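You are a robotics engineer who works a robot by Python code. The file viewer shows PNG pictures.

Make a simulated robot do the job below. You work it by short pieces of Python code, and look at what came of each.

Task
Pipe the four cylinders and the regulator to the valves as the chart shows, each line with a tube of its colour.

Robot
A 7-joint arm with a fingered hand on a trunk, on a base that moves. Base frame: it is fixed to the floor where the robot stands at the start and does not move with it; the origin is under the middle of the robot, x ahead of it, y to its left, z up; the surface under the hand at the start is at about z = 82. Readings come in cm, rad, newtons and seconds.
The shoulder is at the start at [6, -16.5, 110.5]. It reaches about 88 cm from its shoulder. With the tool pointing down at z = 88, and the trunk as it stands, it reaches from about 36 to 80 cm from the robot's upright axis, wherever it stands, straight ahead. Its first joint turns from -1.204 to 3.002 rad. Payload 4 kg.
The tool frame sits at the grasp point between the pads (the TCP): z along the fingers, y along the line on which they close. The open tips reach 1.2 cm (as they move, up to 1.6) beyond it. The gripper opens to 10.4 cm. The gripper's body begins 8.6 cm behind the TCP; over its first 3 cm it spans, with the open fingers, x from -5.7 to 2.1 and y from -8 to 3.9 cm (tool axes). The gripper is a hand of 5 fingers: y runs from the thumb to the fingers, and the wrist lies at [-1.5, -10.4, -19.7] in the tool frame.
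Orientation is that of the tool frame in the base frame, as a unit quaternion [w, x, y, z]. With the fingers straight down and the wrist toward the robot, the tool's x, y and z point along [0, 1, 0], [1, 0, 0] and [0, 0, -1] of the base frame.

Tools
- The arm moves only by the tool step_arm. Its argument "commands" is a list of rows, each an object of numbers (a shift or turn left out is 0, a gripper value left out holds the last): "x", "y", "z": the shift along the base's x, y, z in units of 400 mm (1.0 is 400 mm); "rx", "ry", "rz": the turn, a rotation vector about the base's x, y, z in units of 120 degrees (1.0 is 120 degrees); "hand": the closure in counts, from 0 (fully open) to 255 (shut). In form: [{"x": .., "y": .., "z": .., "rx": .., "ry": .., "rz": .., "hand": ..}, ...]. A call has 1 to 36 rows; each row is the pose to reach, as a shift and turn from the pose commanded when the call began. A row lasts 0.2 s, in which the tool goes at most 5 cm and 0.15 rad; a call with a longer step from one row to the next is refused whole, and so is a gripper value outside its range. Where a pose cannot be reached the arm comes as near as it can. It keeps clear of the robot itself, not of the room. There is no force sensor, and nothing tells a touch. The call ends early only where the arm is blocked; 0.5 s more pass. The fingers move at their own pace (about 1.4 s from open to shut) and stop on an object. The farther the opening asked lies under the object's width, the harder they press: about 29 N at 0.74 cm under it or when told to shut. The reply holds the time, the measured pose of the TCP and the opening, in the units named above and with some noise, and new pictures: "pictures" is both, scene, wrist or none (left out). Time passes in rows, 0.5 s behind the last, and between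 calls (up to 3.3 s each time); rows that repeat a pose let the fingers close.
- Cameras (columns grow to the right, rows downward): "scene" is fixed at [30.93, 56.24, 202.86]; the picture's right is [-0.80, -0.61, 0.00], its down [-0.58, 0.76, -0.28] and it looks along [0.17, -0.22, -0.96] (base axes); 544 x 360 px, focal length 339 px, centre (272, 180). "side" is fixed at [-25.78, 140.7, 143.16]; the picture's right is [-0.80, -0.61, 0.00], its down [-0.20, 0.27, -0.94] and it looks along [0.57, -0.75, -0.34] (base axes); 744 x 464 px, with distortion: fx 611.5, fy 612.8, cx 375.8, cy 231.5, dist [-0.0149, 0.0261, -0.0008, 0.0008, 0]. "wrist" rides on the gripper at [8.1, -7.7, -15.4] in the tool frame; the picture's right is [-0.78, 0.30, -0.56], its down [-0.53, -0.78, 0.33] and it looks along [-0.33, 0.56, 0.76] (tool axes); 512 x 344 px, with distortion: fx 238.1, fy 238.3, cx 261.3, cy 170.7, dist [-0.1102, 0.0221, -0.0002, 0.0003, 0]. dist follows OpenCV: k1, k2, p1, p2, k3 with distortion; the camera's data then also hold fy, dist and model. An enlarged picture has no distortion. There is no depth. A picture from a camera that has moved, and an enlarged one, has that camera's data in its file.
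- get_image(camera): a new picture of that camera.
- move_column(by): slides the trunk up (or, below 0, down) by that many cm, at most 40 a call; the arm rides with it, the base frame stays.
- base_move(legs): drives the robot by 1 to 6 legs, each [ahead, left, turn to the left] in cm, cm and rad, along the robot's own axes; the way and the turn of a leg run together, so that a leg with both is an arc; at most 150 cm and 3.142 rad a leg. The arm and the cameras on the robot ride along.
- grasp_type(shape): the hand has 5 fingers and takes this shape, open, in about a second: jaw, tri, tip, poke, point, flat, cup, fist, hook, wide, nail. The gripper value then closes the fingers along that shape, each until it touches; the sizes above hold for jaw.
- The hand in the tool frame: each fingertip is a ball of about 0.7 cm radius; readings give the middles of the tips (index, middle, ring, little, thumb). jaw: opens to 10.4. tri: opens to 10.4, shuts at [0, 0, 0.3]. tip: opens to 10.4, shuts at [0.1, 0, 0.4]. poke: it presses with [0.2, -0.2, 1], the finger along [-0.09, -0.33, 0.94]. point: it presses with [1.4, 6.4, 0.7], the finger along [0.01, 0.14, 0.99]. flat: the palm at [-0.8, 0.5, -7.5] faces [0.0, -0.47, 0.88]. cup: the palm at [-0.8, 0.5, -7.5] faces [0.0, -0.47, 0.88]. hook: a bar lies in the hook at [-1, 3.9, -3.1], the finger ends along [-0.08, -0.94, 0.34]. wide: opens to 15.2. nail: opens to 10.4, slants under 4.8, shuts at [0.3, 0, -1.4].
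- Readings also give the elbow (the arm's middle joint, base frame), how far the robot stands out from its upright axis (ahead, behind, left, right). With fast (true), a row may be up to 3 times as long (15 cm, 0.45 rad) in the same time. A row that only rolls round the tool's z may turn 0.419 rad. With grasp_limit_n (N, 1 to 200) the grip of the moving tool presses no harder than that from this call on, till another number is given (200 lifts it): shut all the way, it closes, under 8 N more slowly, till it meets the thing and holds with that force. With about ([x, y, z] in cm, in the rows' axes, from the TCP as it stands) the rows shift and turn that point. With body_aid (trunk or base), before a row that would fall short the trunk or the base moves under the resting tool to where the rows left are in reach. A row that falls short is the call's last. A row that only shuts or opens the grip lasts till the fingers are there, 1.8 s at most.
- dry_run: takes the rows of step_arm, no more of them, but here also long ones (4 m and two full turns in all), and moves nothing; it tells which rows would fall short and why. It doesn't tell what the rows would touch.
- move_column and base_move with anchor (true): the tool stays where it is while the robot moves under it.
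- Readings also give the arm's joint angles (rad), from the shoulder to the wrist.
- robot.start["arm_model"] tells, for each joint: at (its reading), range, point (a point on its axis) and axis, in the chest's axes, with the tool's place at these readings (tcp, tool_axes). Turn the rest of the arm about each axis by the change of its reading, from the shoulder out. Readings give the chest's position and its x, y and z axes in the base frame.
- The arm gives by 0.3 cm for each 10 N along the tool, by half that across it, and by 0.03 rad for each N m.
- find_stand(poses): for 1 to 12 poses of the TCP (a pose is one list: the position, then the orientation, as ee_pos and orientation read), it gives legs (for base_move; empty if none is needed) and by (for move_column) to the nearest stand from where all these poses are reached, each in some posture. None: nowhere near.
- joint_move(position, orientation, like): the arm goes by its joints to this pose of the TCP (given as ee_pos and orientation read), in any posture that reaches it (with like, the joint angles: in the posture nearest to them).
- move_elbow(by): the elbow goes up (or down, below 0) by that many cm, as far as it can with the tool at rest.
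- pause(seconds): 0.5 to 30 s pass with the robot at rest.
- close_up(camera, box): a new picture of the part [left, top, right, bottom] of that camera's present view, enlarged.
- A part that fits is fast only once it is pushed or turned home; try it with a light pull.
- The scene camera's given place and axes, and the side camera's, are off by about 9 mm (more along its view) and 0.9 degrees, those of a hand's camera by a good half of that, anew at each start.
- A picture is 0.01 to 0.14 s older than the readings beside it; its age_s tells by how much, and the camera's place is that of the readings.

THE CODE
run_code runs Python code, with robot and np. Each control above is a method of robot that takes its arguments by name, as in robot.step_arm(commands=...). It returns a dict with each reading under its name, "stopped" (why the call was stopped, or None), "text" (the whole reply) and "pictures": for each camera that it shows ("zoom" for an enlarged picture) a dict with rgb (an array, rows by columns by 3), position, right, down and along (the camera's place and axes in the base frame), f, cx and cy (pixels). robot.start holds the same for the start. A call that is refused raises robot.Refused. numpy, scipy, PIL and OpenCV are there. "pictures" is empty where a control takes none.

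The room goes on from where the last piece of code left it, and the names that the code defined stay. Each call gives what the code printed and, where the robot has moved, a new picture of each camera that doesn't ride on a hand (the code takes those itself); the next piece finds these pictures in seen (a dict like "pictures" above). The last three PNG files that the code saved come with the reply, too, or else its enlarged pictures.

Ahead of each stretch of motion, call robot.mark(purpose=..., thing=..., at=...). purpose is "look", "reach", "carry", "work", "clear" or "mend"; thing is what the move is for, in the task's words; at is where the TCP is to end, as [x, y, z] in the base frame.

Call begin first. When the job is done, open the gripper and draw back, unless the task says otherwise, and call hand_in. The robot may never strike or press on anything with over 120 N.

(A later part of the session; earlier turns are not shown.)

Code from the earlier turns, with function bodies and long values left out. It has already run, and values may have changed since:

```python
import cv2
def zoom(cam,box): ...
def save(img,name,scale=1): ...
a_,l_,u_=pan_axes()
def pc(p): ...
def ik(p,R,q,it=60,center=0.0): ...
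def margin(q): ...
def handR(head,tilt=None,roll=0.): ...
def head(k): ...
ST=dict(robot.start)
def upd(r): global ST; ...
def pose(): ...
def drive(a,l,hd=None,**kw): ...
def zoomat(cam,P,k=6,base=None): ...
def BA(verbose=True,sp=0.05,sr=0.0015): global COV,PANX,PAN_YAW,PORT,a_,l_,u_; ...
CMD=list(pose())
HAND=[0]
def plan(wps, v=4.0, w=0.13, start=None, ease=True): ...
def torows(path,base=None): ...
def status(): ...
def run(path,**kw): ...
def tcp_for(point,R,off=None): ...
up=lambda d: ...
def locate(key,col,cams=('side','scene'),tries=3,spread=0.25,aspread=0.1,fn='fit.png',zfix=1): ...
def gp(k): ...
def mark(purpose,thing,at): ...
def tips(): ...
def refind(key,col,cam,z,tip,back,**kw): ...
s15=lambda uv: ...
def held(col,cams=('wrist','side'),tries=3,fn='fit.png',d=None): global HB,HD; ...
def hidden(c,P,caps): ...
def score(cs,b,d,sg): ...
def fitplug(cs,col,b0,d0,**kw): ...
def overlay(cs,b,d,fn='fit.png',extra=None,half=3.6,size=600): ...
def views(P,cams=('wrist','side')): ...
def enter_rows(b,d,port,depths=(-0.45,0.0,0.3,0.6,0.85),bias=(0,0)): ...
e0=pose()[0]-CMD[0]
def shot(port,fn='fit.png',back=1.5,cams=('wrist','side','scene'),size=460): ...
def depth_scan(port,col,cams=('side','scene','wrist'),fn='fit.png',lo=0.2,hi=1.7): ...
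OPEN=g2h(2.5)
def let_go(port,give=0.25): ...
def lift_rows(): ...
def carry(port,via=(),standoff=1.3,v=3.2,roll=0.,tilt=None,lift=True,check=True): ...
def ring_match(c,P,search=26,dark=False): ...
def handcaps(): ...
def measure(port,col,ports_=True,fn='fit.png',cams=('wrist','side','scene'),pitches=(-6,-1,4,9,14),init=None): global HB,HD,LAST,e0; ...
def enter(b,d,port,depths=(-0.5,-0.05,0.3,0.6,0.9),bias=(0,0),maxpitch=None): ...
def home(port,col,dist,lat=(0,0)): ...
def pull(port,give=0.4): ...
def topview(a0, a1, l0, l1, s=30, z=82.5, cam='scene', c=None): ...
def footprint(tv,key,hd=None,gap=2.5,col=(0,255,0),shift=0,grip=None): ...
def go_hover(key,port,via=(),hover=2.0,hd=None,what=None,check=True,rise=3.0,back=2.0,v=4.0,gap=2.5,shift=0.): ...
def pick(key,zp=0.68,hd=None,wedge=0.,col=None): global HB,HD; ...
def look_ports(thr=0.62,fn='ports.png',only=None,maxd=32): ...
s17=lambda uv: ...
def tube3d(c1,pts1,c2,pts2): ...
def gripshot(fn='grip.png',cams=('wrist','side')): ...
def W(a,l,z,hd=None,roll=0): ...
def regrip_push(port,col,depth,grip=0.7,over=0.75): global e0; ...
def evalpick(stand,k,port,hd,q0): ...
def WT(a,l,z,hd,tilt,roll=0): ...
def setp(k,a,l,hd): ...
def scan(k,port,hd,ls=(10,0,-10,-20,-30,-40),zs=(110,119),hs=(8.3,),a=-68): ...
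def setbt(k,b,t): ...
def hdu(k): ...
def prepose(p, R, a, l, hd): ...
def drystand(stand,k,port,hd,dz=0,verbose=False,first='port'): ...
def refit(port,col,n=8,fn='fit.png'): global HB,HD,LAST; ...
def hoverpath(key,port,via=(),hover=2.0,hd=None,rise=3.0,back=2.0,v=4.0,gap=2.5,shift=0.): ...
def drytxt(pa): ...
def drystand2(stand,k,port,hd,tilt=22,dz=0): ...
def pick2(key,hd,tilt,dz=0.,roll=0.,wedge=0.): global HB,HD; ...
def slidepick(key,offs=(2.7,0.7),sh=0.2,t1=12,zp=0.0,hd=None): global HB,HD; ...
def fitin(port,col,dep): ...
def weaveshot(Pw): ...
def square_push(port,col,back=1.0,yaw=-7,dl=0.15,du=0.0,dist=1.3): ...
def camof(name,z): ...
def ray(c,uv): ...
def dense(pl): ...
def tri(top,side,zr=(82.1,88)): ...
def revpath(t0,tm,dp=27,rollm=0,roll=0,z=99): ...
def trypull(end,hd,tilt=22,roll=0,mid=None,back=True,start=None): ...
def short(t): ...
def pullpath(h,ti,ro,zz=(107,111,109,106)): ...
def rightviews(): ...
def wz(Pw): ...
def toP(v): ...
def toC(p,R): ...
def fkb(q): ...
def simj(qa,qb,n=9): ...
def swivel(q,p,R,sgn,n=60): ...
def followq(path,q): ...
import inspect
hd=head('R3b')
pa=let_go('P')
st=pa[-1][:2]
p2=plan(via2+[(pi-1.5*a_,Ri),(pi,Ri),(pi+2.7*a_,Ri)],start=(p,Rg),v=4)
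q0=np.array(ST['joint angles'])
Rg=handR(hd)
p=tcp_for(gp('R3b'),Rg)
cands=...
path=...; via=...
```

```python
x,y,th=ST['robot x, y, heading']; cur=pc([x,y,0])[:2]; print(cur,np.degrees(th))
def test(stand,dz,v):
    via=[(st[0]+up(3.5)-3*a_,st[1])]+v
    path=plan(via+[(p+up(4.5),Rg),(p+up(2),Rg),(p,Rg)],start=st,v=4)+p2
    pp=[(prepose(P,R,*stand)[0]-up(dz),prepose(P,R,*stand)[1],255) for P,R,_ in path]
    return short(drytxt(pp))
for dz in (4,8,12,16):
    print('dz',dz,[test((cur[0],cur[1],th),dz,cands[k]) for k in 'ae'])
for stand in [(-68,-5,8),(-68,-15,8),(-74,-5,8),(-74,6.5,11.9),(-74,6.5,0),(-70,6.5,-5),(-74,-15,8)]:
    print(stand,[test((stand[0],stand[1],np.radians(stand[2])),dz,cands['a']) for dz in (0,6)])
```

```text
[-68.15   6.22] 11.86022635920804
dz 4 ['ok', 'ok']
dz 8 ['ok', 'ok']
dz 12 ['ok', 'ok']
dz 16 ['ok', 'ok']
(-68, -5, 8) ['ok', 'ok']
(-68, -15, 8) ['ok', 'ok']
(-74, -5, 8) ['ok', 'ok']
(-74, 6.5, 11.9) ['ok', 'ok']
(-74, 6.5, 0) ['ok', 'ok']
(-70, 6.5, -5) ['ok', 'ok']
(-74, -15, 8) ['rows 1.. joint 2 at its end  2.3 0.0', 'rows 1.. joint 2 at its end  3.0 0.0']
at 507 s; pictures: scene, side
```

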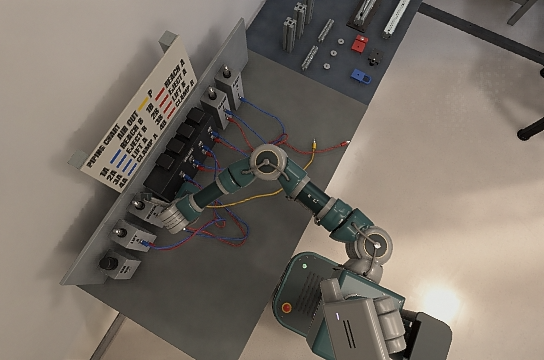

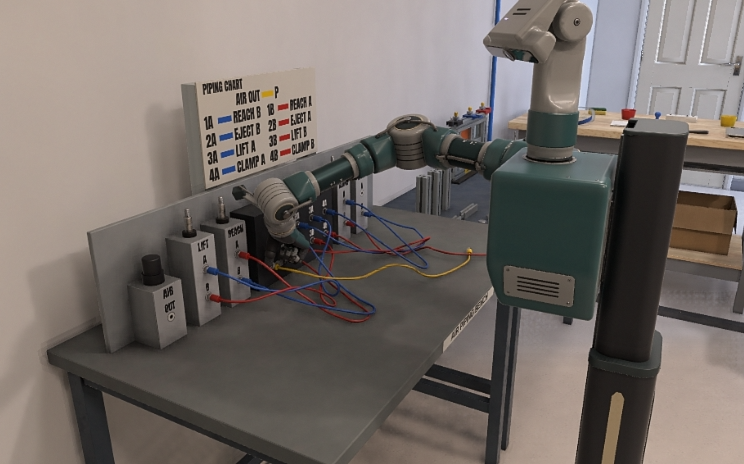

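```python
setbt('Y1',(-34,-40.3),(-32.3,-44.2)); locate('Y1','Y',zfix=None)
for dz in (0,5,7,10):
    print(dz,[(s,drystand((s[0],s[1],np.radians(s[2])),'Y1','AIR',head('Y1'),dz=dz)) for s in [(-68,14,11.9),(-68,18,11.9),(-68,21,11.9),(-68,10,20),(-68,7,25)]])
```

```text
Y1 score 81 back [-33.91 -40.01  82.69] head -61.6 pitch -0.4
0 [((-68, 14, 11.9), '13:j2'), ((-68, 18, 11.9), 'ok'), ((-68, 21, 11.9), 'ok'), ((-68, 10, 20), 'ok'), ((-68, 7, 25), '1:j2')]
5 [((-68, 14, 11.9), '1:j2'), ((-68, 18, 11.9), 'ok'), ((-68, 21, 11.9), 'ok'), ((-68, 10, 20), '1:j2'), ((-68, 7, 25), '1:j2')]
7 [((-68, 14, 11.9), '1:j2'), ((-68, 18, 11.9), 'ok'), ((-68, 21, 11.9), 'ok'), ((-68, 10, 20), '1:j2'), ((-68, 7, 25), '1:j2')]
10 [((-68, 14, 11.9), '1:j2'), ((-68, 18, 11.9), 'ok'), ((-68, 21, 11.9), 'ok'), ((-68, 10, 20), '1:j2'), ((-68, 7, 25), '1:j2')]
at 507 s; pictures: scene, side, fit.png
```

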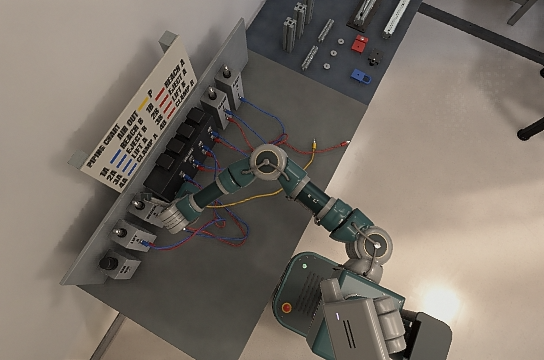

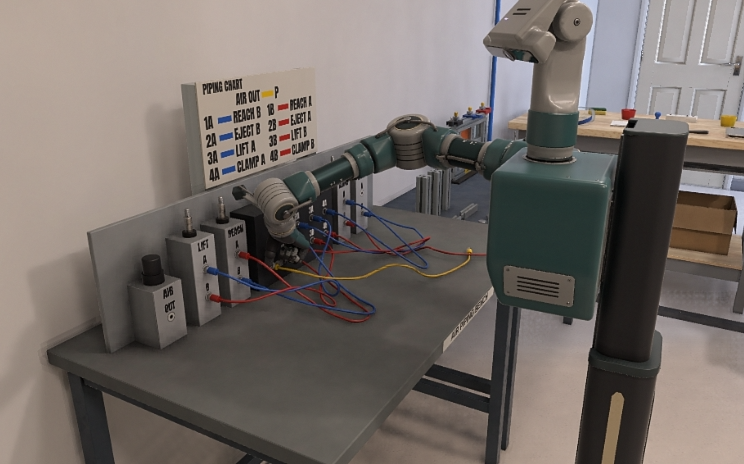

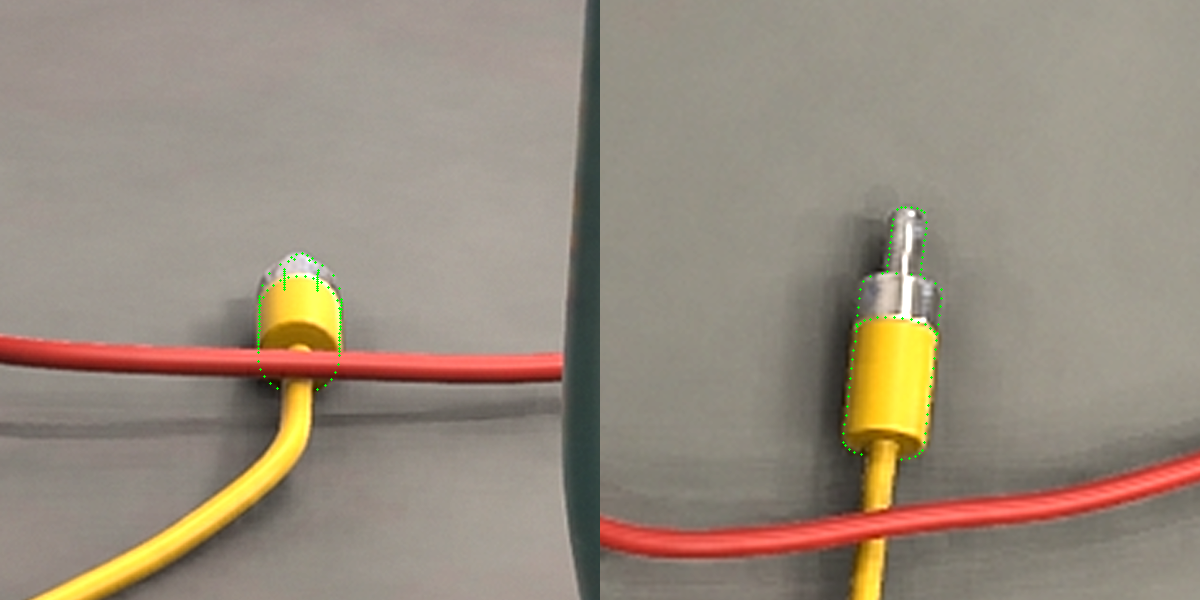

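```python
pa=let_go('P'); st=pa[-1][:2]
h0=HAND[0]; HAND[0]=OPEN
pa+=plan([(st[0]+up(2.0)-1.2*a_,st[1],OPEN),(st[0]+up(3.5)-3*a_,st[1],OPEN)],start=st,v=3); HAND[0]=h0
mark('clear','yellow plug in P',pa[-1][0]+up(7))
run(pa)
r=upd(robot.move_column(by=7)); CMD[:]=pose(); status()
Cp=np.array(ST['chest position']); Ca=np.array(ST['chest axes']).T
v=[W(-16,-14,97,-15),W(-26,-32,93,-65),W(-37,-44,89,-112)]
print(short(drytxt(hoverpath('R3b',None,via=v)+p2)))
depth_scan('P','Y',cams=('side','scene'))
```

```text
t 508.4 tcp(pan) [-4.99 -0.02 90.16] err [-0.29  0.07  0.16] [-0.15  0.05  0.13] gap 2.48 idx [ 0.16  1.84 -1.4 ] th [ 0.37 -2.09 -1.53] q [ 1.72  0.39 -1.9   1.48 -1.87  1.67 -0.39] chest z 113.64
t 509.9 tcp(pan) [-4.72 -0.07 97.02] err [0. 0. 0.] [0. 0. 0.] gap 2.51 idx [ 0.28  2.05 -1.38] th [ 0.33 -1.96 -1.49] q [ 1.73  0.39 -1.92  1.48 -1.86  1.66 -0.39] chest z 120.6
ok
depth P side 1.31 (32) scene 1.67 (0)
at 510 s; pictures: scene, side, fit.png
```

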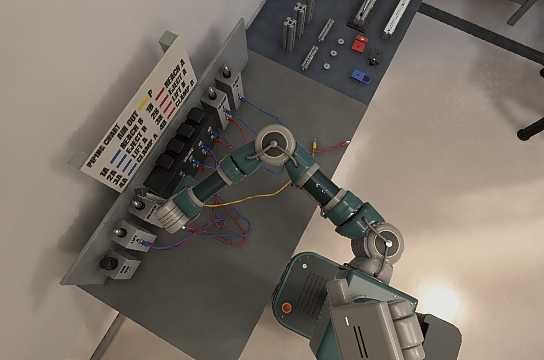

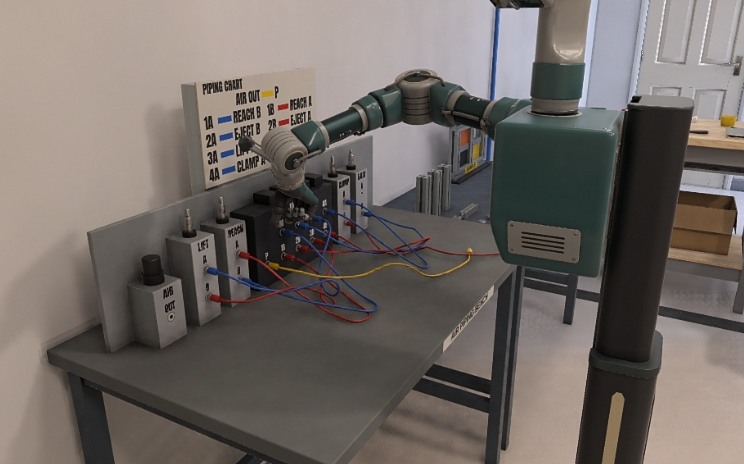

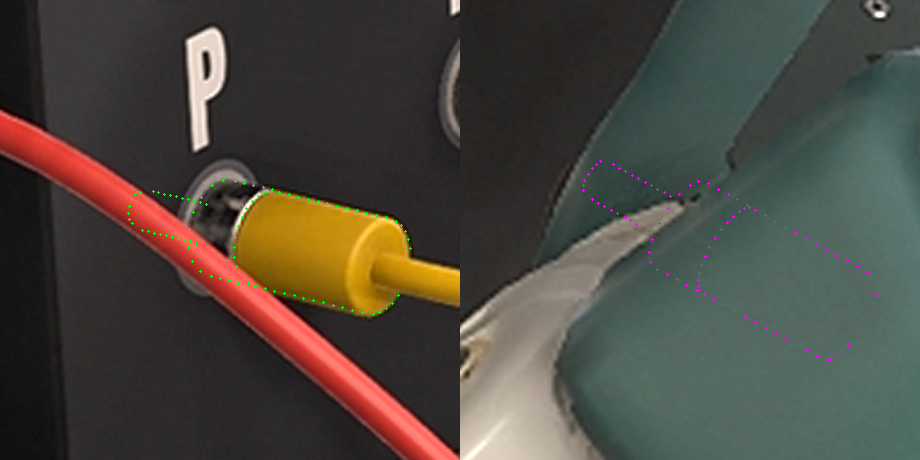

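```python
ok=go_hover('R3b',None,via=v,gap=2.3,what='free end of the red tube from 2B')
print(ok)
locate('R3b','R',cams=('wrist','side','scene'),zfix=1)
```

```text
t 515.3 tcp(pan) [-42.91 -47.56  83.4 ] err [ 0.34 -0.31  0.15] [0.09 0.1  0.39] gap 2.29 idx [ 0.15  1.93 -1.45] th [ 0.33 -1.95 -1.49] q [ 1.54  1.53 -2.15  1.43 -1.36  1.7   0.74] chest z 120.43
True
R3b score 52 back [-42.52 -46.42  82.7 ] head -120.9 pitch 0.0
at 515 s; pictures: scene, side, fit.png
```

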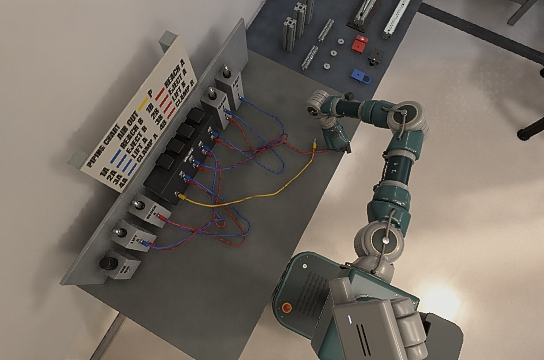

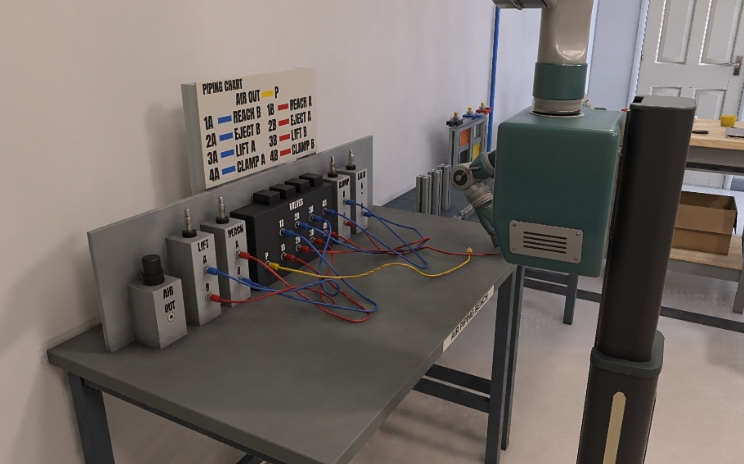

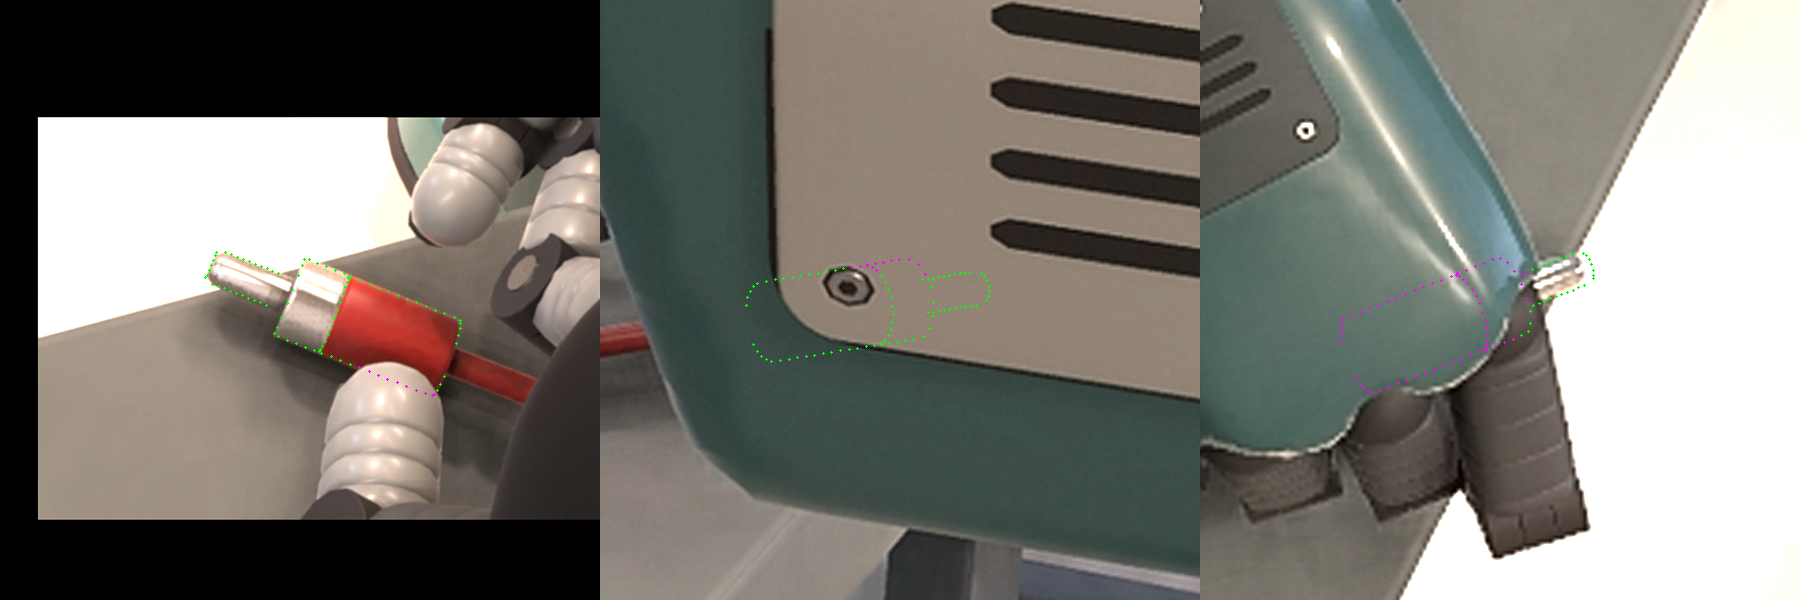

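```python
tv=topview(-40,4,-50,-6,s=26); save(tv[0],'top.png',1.0)
z=zoom('side',[290,195,470,307]); save(np.clip(cv2.resize(z['rgb'],None,fx=2,fy=2,interpolation=cv2.INTER_CUBIC)*1.5,0,255),'side.png')
```

```text
at 515 s; pictures: top.png, side.png
```

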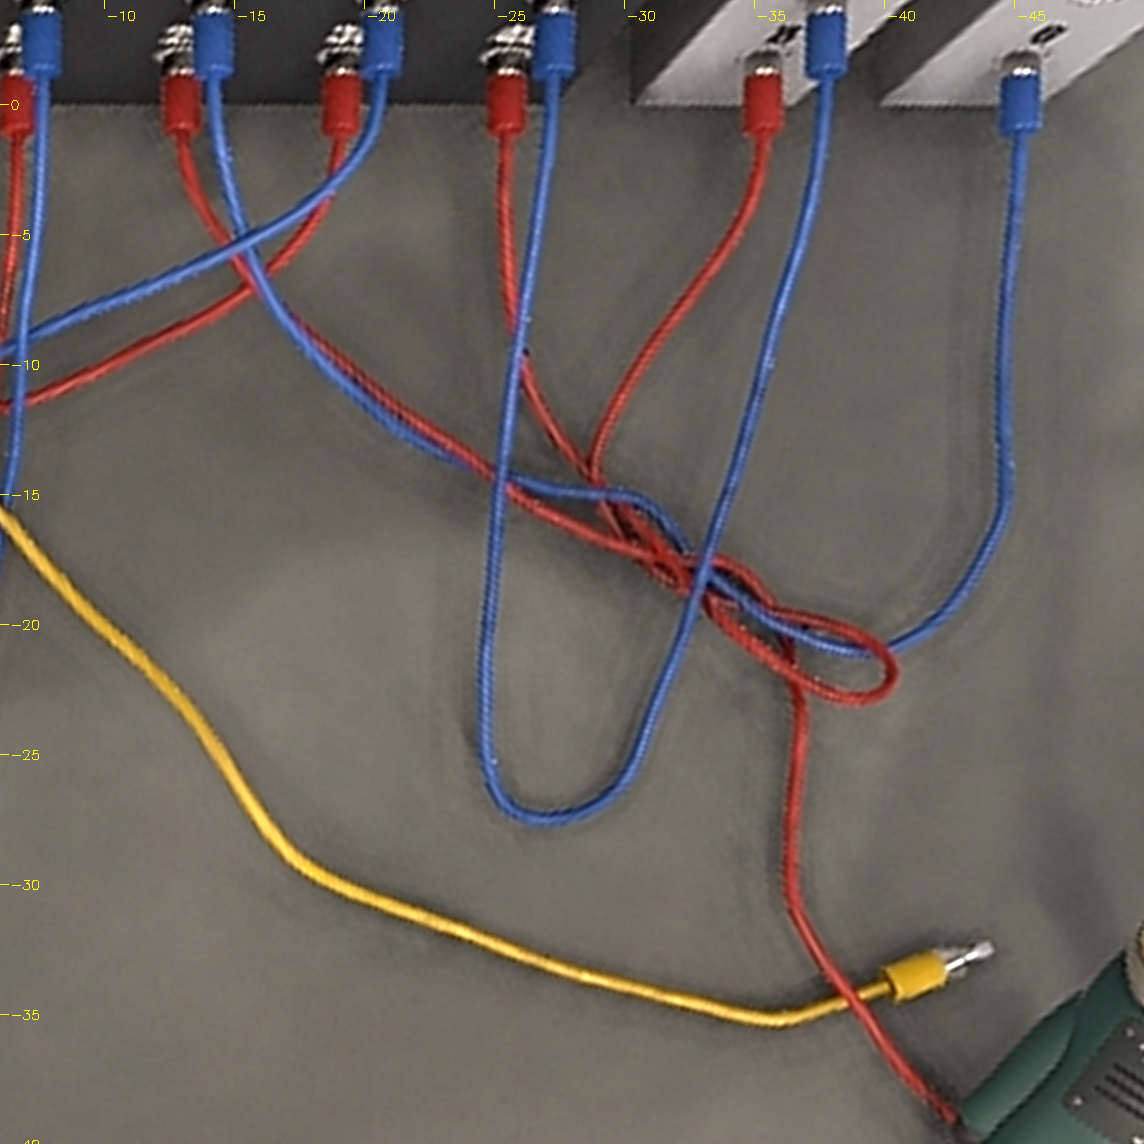

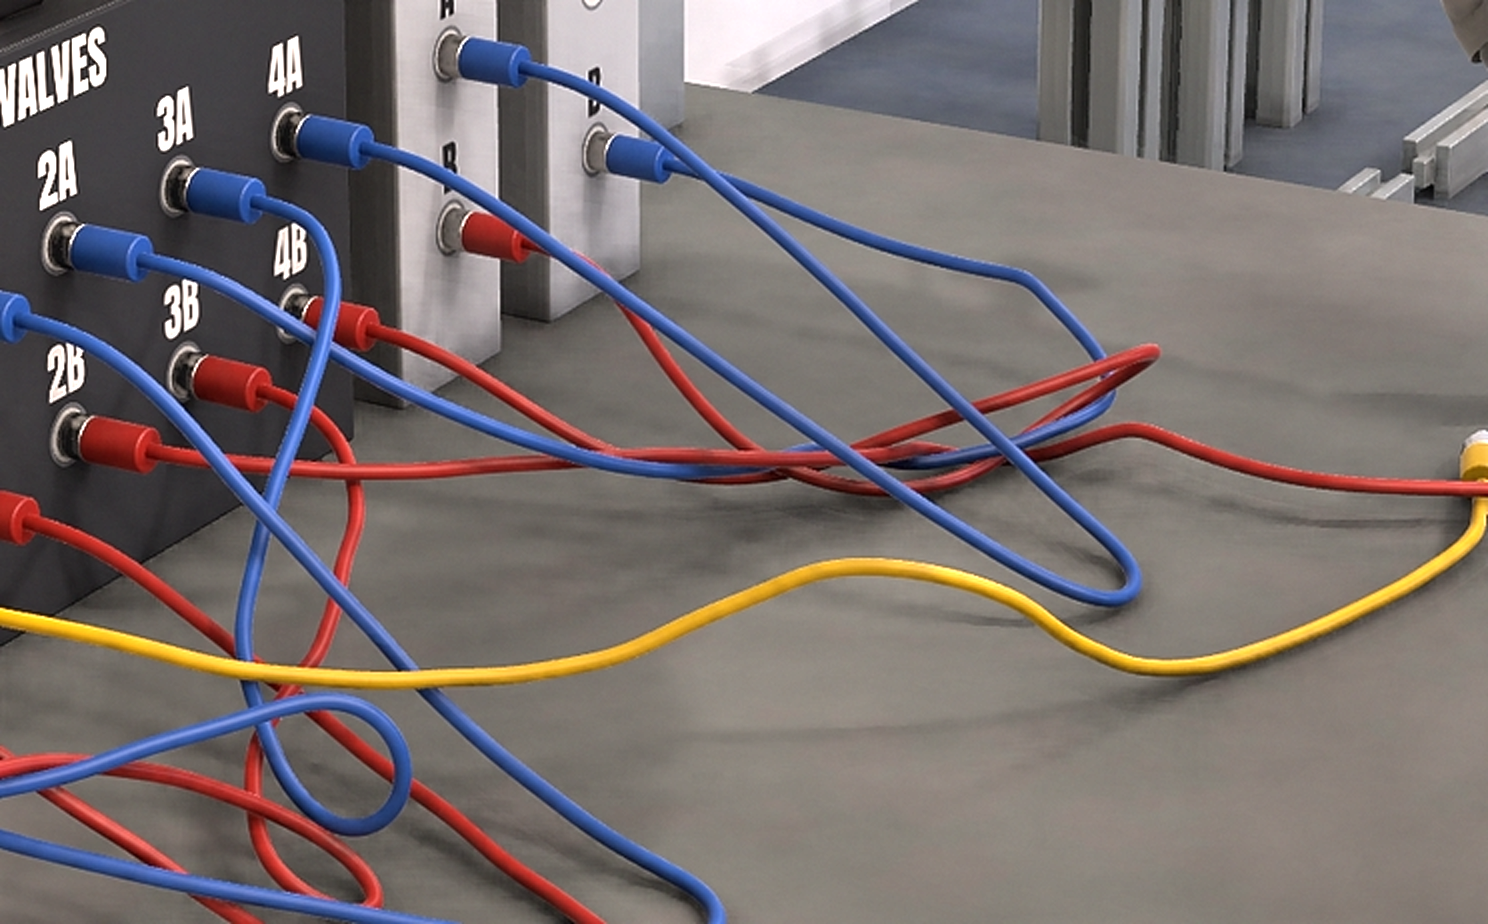

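```python
dist=pick('R3b',col='R'); print(dist)
```

```text
t 517.4 tcp(pan) [-43.67 -46.97  81.31] err [-0.4   0.21  0.08] [ 0.13  0.2  -0.14] gap 1.11 idx [ 0.37  0.98 -1.46] th [ 0.27 -1.32 -1.51] q [ 1.49  1.5  -2.17  1.43 -1.35  1.63  0.73] chest z 120.43
tips [-44.3  -46.2   82.81] [-42.45 -47.57  82.81] dist 2.30
2.3027157879338893
at 517 s; pictures: scene, side, grip.png
```

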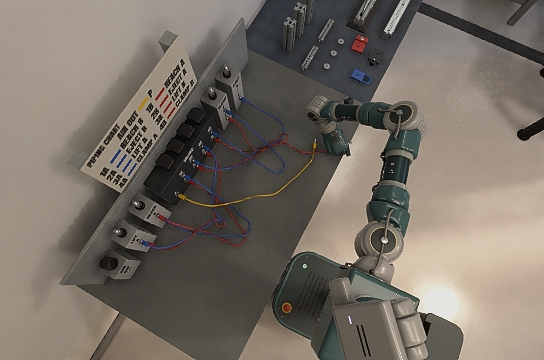

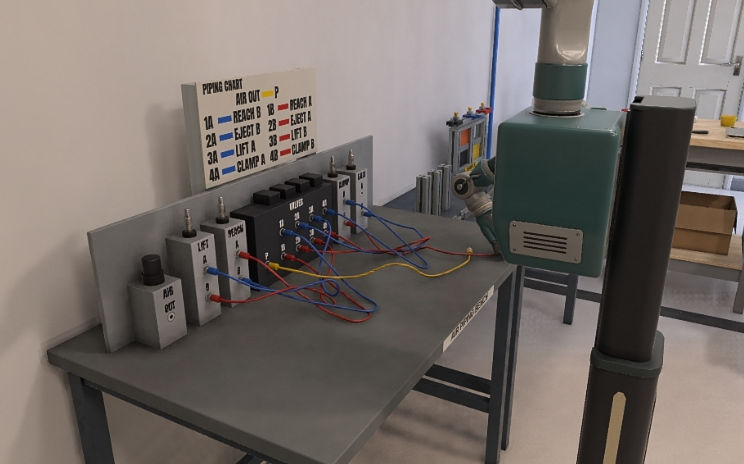

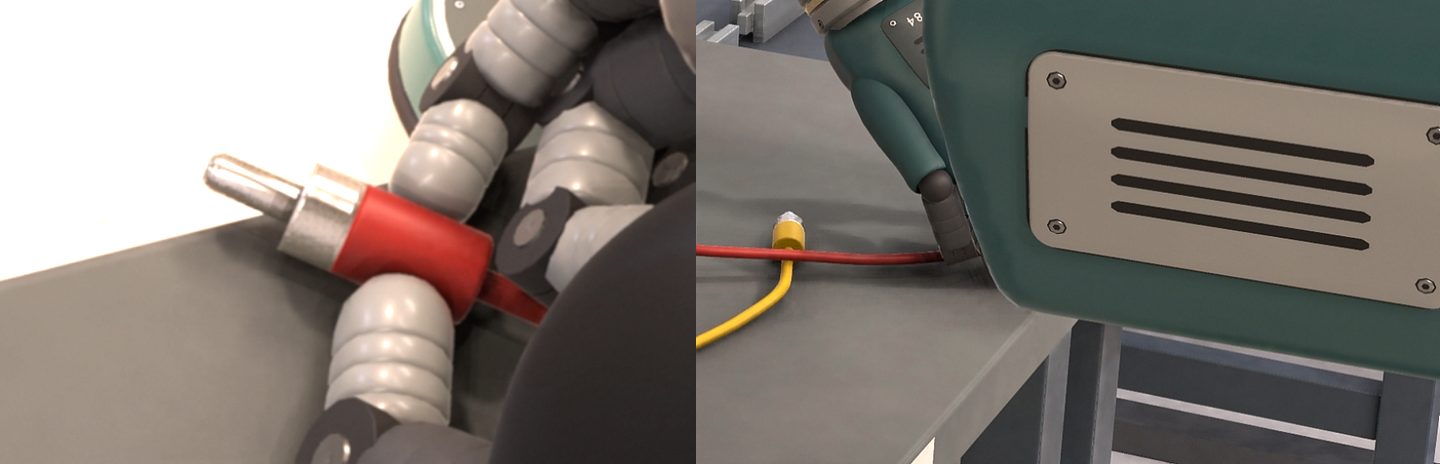

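```python
via2=[W(-40,-46.5,88.5,-112),W(-31,-52,92,-70),W(-17,-50,94,-15)]
ok=carry('EJECTA',via=via2,roll=0.)
print(ok)
if ok: b,d=measure('EJECTA','R',pitches=(-1,4,9,14,20))
```

```text
t 522.6 tcp(pan) [ -4.74 -42.66  92.26] err [-0.4   0.38  0.24] [-0.02 -0.42 -0.19] gap 0.82 idx [ 0.46  1.02 -1.28] th [ 0.24 -1.27 -1.5 ] q [ 1.58  1.15 -1.9   1.41 -2.3   1.23 -0.87] chest z 120.52
tips [ -4.81 -43.67  93.62] [ -5.09 -41.38  93.74] dist 2.31
True
ports: EJECTA(0.00,-0.02;0.74)
BA cost 38.3 n 130 panel [72.84 52.91] 8.24 87.49 +- [0.04 0.04 0.   0.08]
  cands [(59, array([-1.76,  0.28,  0.1 ])), (59, array([-1.76,  0.28,  0.1 ])), (58, array([-1.76,  0.28,  0.1 ])), (58, array([-1.75,  0.28,  0.1 ]))]
score 58 tip a,l,u [-1.76  0.28  0.1 ]  yaw -2.0 pitch 3.0 in hand [ 0.07 -0.04 -1.23] [0.94 0.03 0.33]
at 523 s; pictures: scene, side, ports.png, fit.png
```

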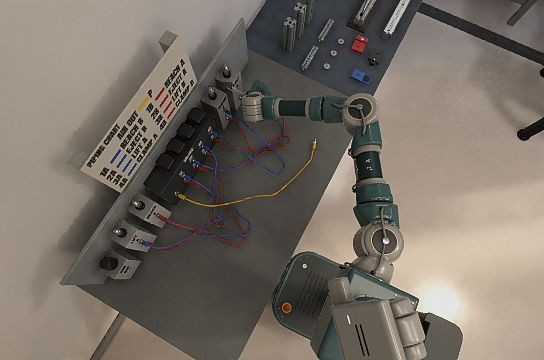

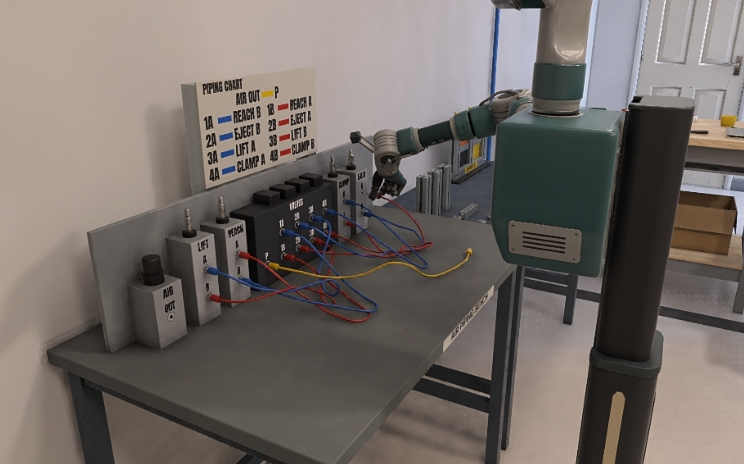

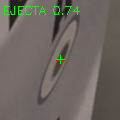

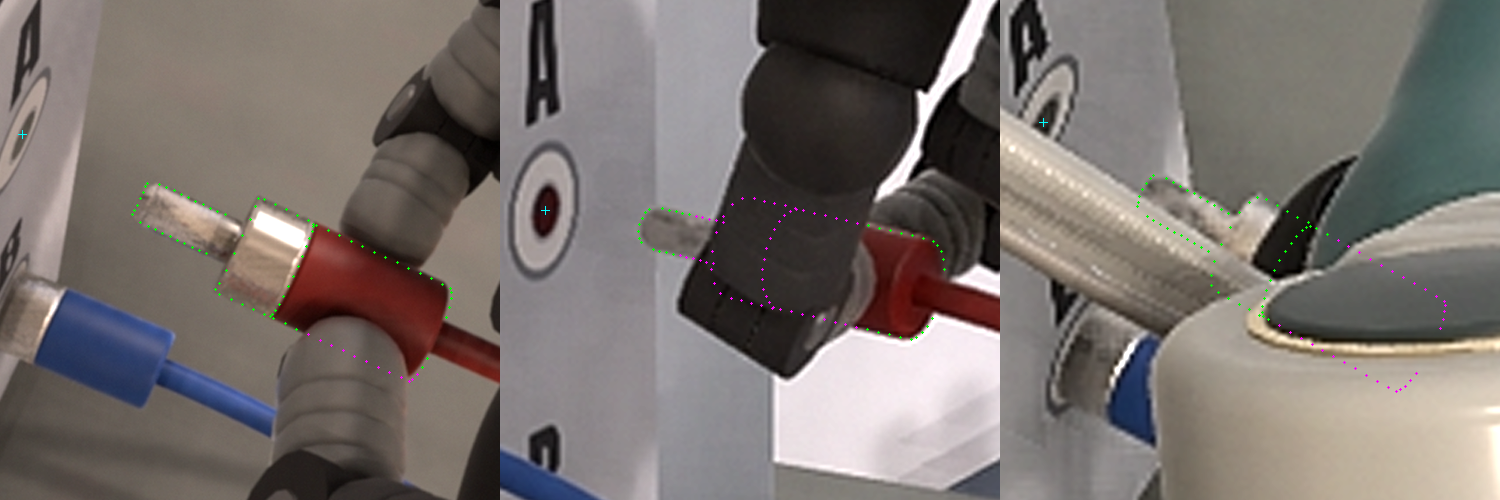

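```python
enter(b,d,'EJECTA',maxpitch=3)
o=depth_scan('EJECTA','R',lo=-0.3)
dep=o[2][1]
b1,d1=fitin('EJECTA','R',dep)
```

```text
t 524.2 tcp(pan) [ -2.19 -43.26  92.12] err [-0.41  0.16  0.04] [ 0.3   0.22 -0.31] gap 0.9 idx [ 0.35  1.03 -1.36] th [ 0.31 -1.26 -1.6 ] q [ 1.57  1.06 -1.88  1.23 -2.22  1.2  -1.01] chest z 120.5
tips [ -2.27 -44.3   93.51] [ -2.46 -42.02  93.74] dist 2.30
give [-0.04 -0.22 -0.2 ]
depth EJECTA side 0.66 (12) scene 0.09 (7) wrist 0.75 (20)
42 tip a,l,u [0.79 0.02 0.07]  yaw 4.1 pitch 4.0 back [-3.39 -0.27 -0.22]
43 tip a,l,u [0.79 0.02 0.06]  yaw 4.1 pitch 3.9 back [-3.39 -0.28 -0.22]
42 tip a,l,u [0.79 0.02 0.06]  yaw 3.9 pitch 3.8 back [-3.39 -0.26 -0.22]
at 524 s; pictures: scene, side, fit.png
```

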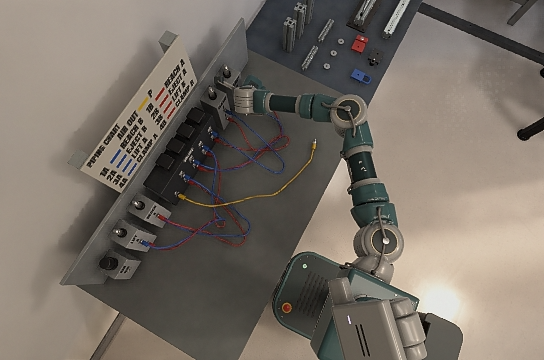

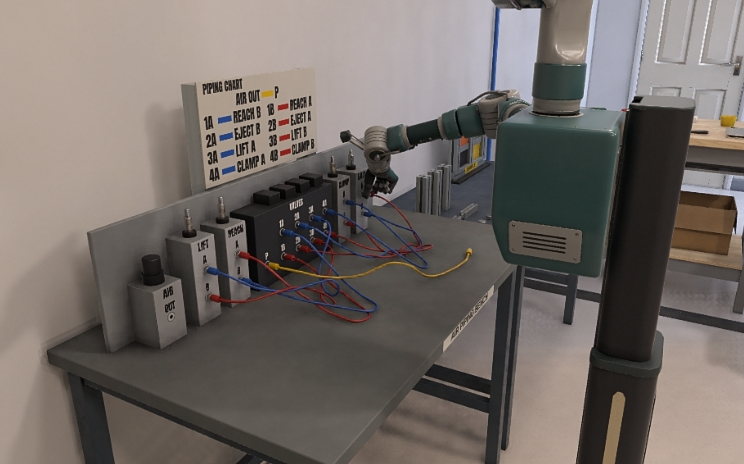

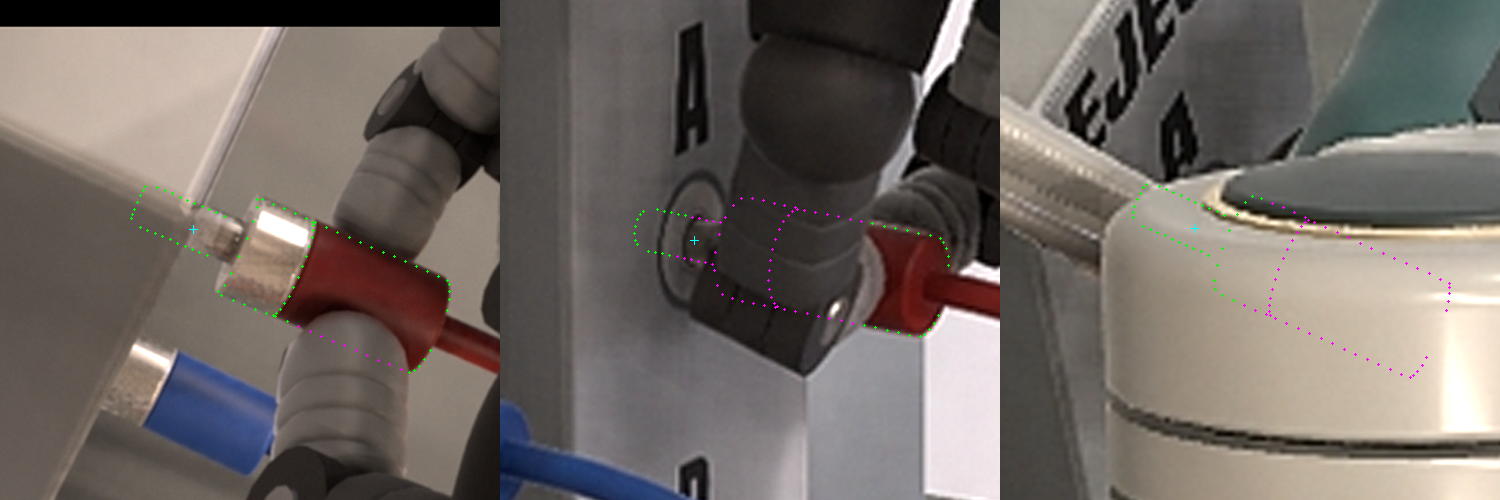

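```python
p0,R0=CMD; print('cam',pc(p0+1.1*a_+R0@np.array([8.1,-7.7,-15.4])))
o,g=home('EJECTA','R',1.1,(0.25,0.2))
```

```text
cam [  1.65 -35.71 109.29]
t 525.3 tcp(pan) [ -1.8  -43.2   92.25] err [-1.08 -0.14 -0.03] [ 0.02  0.19 -0.71] gap 0.78 idx [ 0.19  1.04 -1.42] th [ 0.06 -1.25 -1.59] q [ 1.56  1.03 -1.88  1.19 -2.21  1.2  -1.02] chest z 120.38
tips [ -2.06 -44.25  93.65] [ -2.29 -41.97  93.78] dist 2.30
give [-0.75 -0.41 -0.27]
depth EJECTA side 0.98 (12) scene 0.71 (3) wrist 1.07 (20)
at 525 s; pictures: scene, side, fit.png
```

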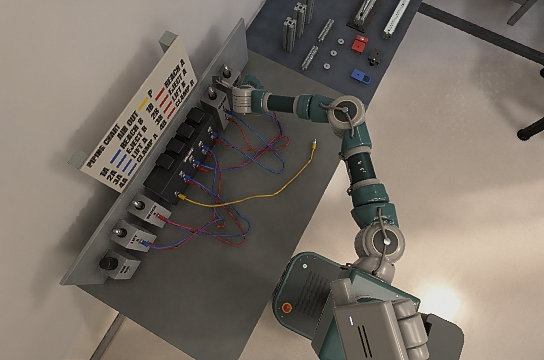

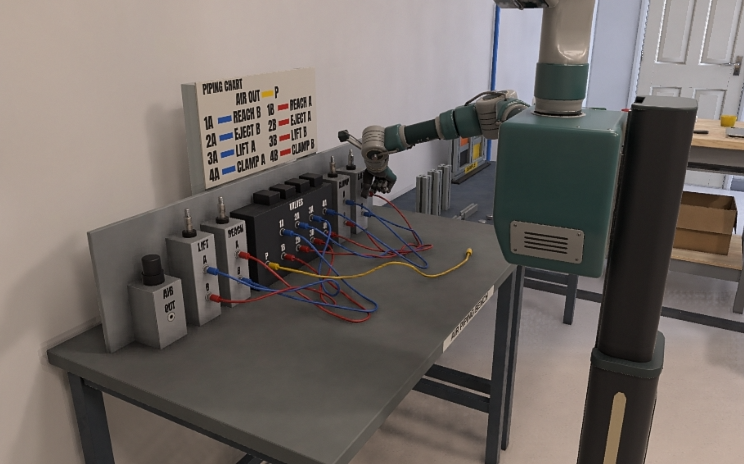

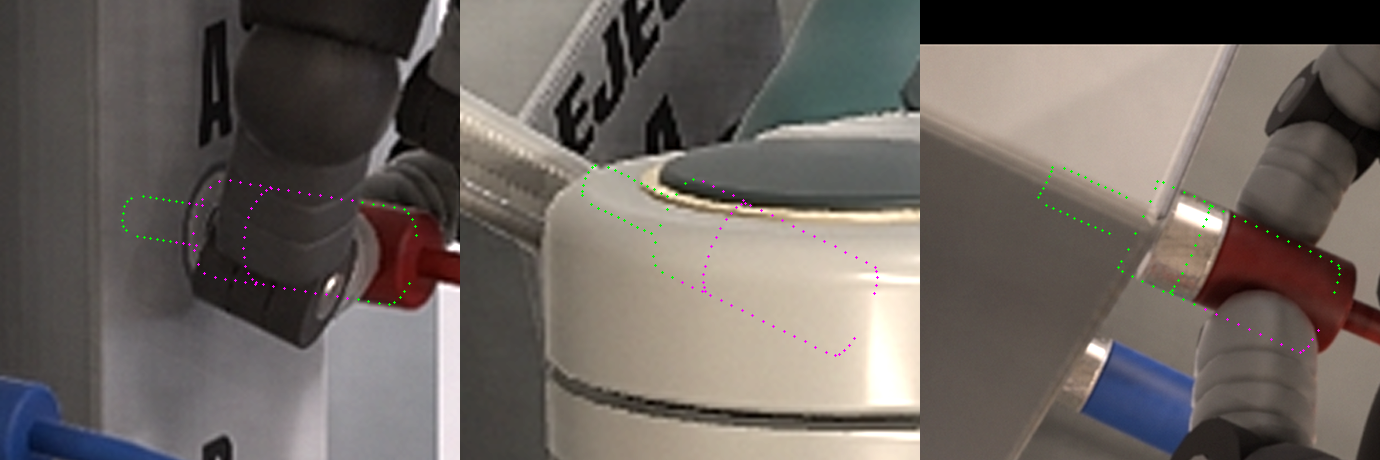

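```python
b1,d1=fitin('EJECTA','R',1.05)
z=zoomat('side',PORT['EJECTA']+up(2)-1*a_,k=14); save(np.clip(z['rgb']*1.8,0,255),'side.png')
```

```text
35 tip a,l,u [1.09 0.01 0.02]  yaw 2.0 pitch 1.2 back [-3.11 -0.13 -0.07]
34 tip a,l,u [1.09 0.01 0.01]  yaw 1.9 pitch 1.0 back [-3.11 -0.13 -0.06]
34 tip a,l,u [1.09 0.01 0.  ]  yaw 1.8 pitch 0.9 back [-3.11 -0.12 -0.06]
at 525 s; pictures: fit.png, side.png
```

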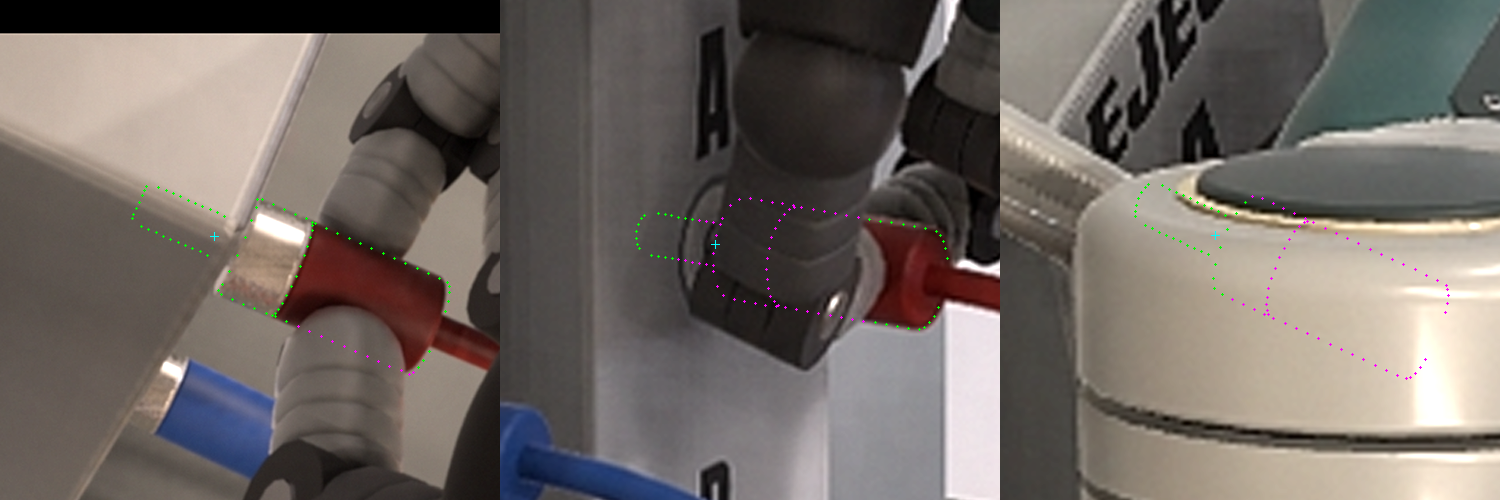

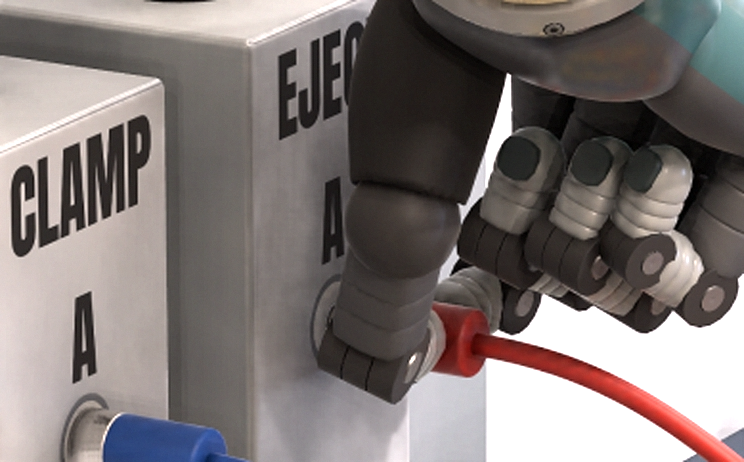

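```python
p0,R0=CMD
run([(p0+s*a_+0.05*l_,R0,255) for s in (0.2,0.45)],grasp_limit_n=26); tips(); print('give',(pose()[0]-CMD[0]-e0)@np.array([a_,l_,u_]).T)
o=depth_scan('EJECTA','R')
```

```text
t 525.9 tcp(pan) [ -1.37 -43.04  92.19] err [-1.12 -0.03 -0.09] [ 0.03  0.08 -0.71] gap 0.78 idx [ 0.19  1.04 -1.42] th [ 0.06 -1.25 -1.59] q [ 1.55  1.02 -1.88  1.17 -2.2   1.2  -1.03] chest z 120.55
tips [ -1.63 -44.09  93.59] [ -1.86 -41.81  93.72] dist 2.30
give [-0.77 -0.3  -0.33]
depth EJECTA side 1.37 (12) scene 0.20 (1) wrist 1.37 (17)
at 526 s; pictures: scene, side, fit.png
```

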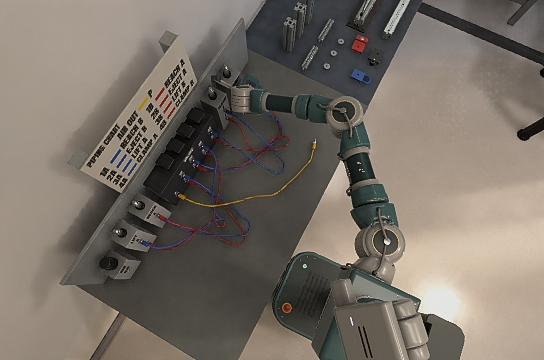

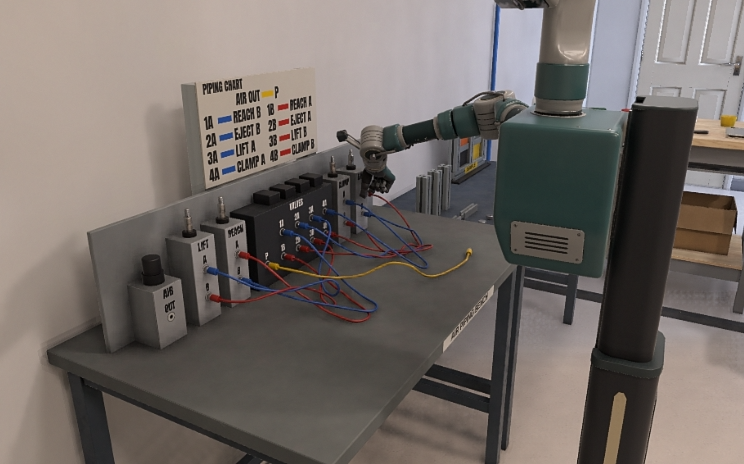

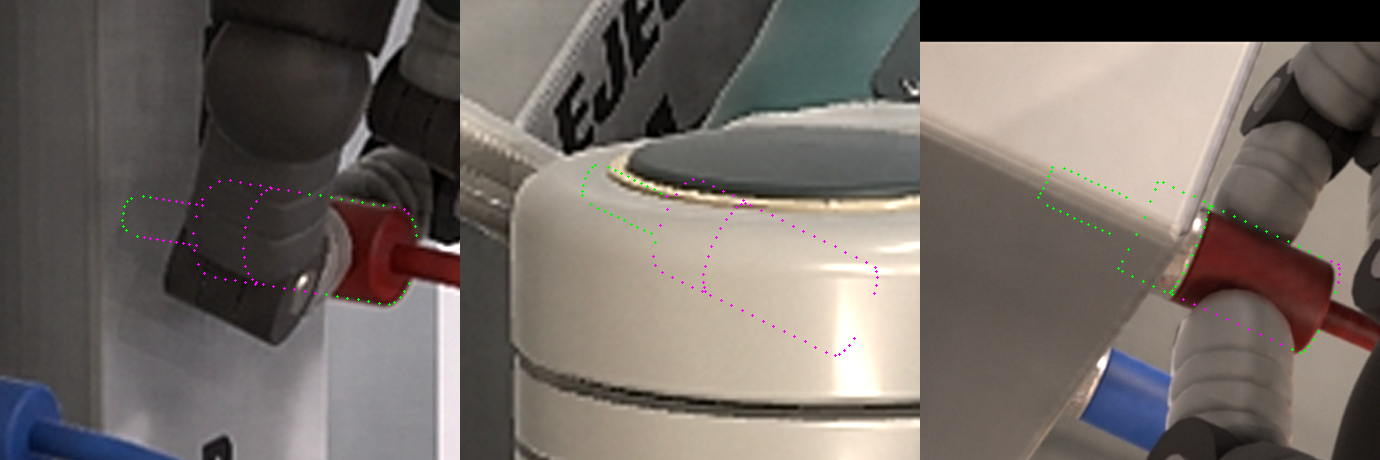

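```python
pull('EJECTA',0.9)
o=depth_scan('EJECTA','R')
tv=topview(-46,6,-52,36,s=14); save(tv[0],'top.png',1.0)
```

```text
t 526.7 tcp(pan) [ -1.64 -42.92  92.12] err [-0.12  0.23 -0.16] [ 0.2   0.09 -0.33] gap 0.69 idx [ 0.22  1.04 -1.33] th [ 0.34 -1.2  -1.58] q [ 1.57  1.05 -1.88  1.22 -2.22  1.21 -1.01] chest z 120.53
give [ 0.26 -0.18 -0.4 ]
depth EJECTA side 1.46 (11) scene 0.20 (5) wrist 1.28 (15)
at 527 s; pictures: scene, side, fit.png, top.png
```

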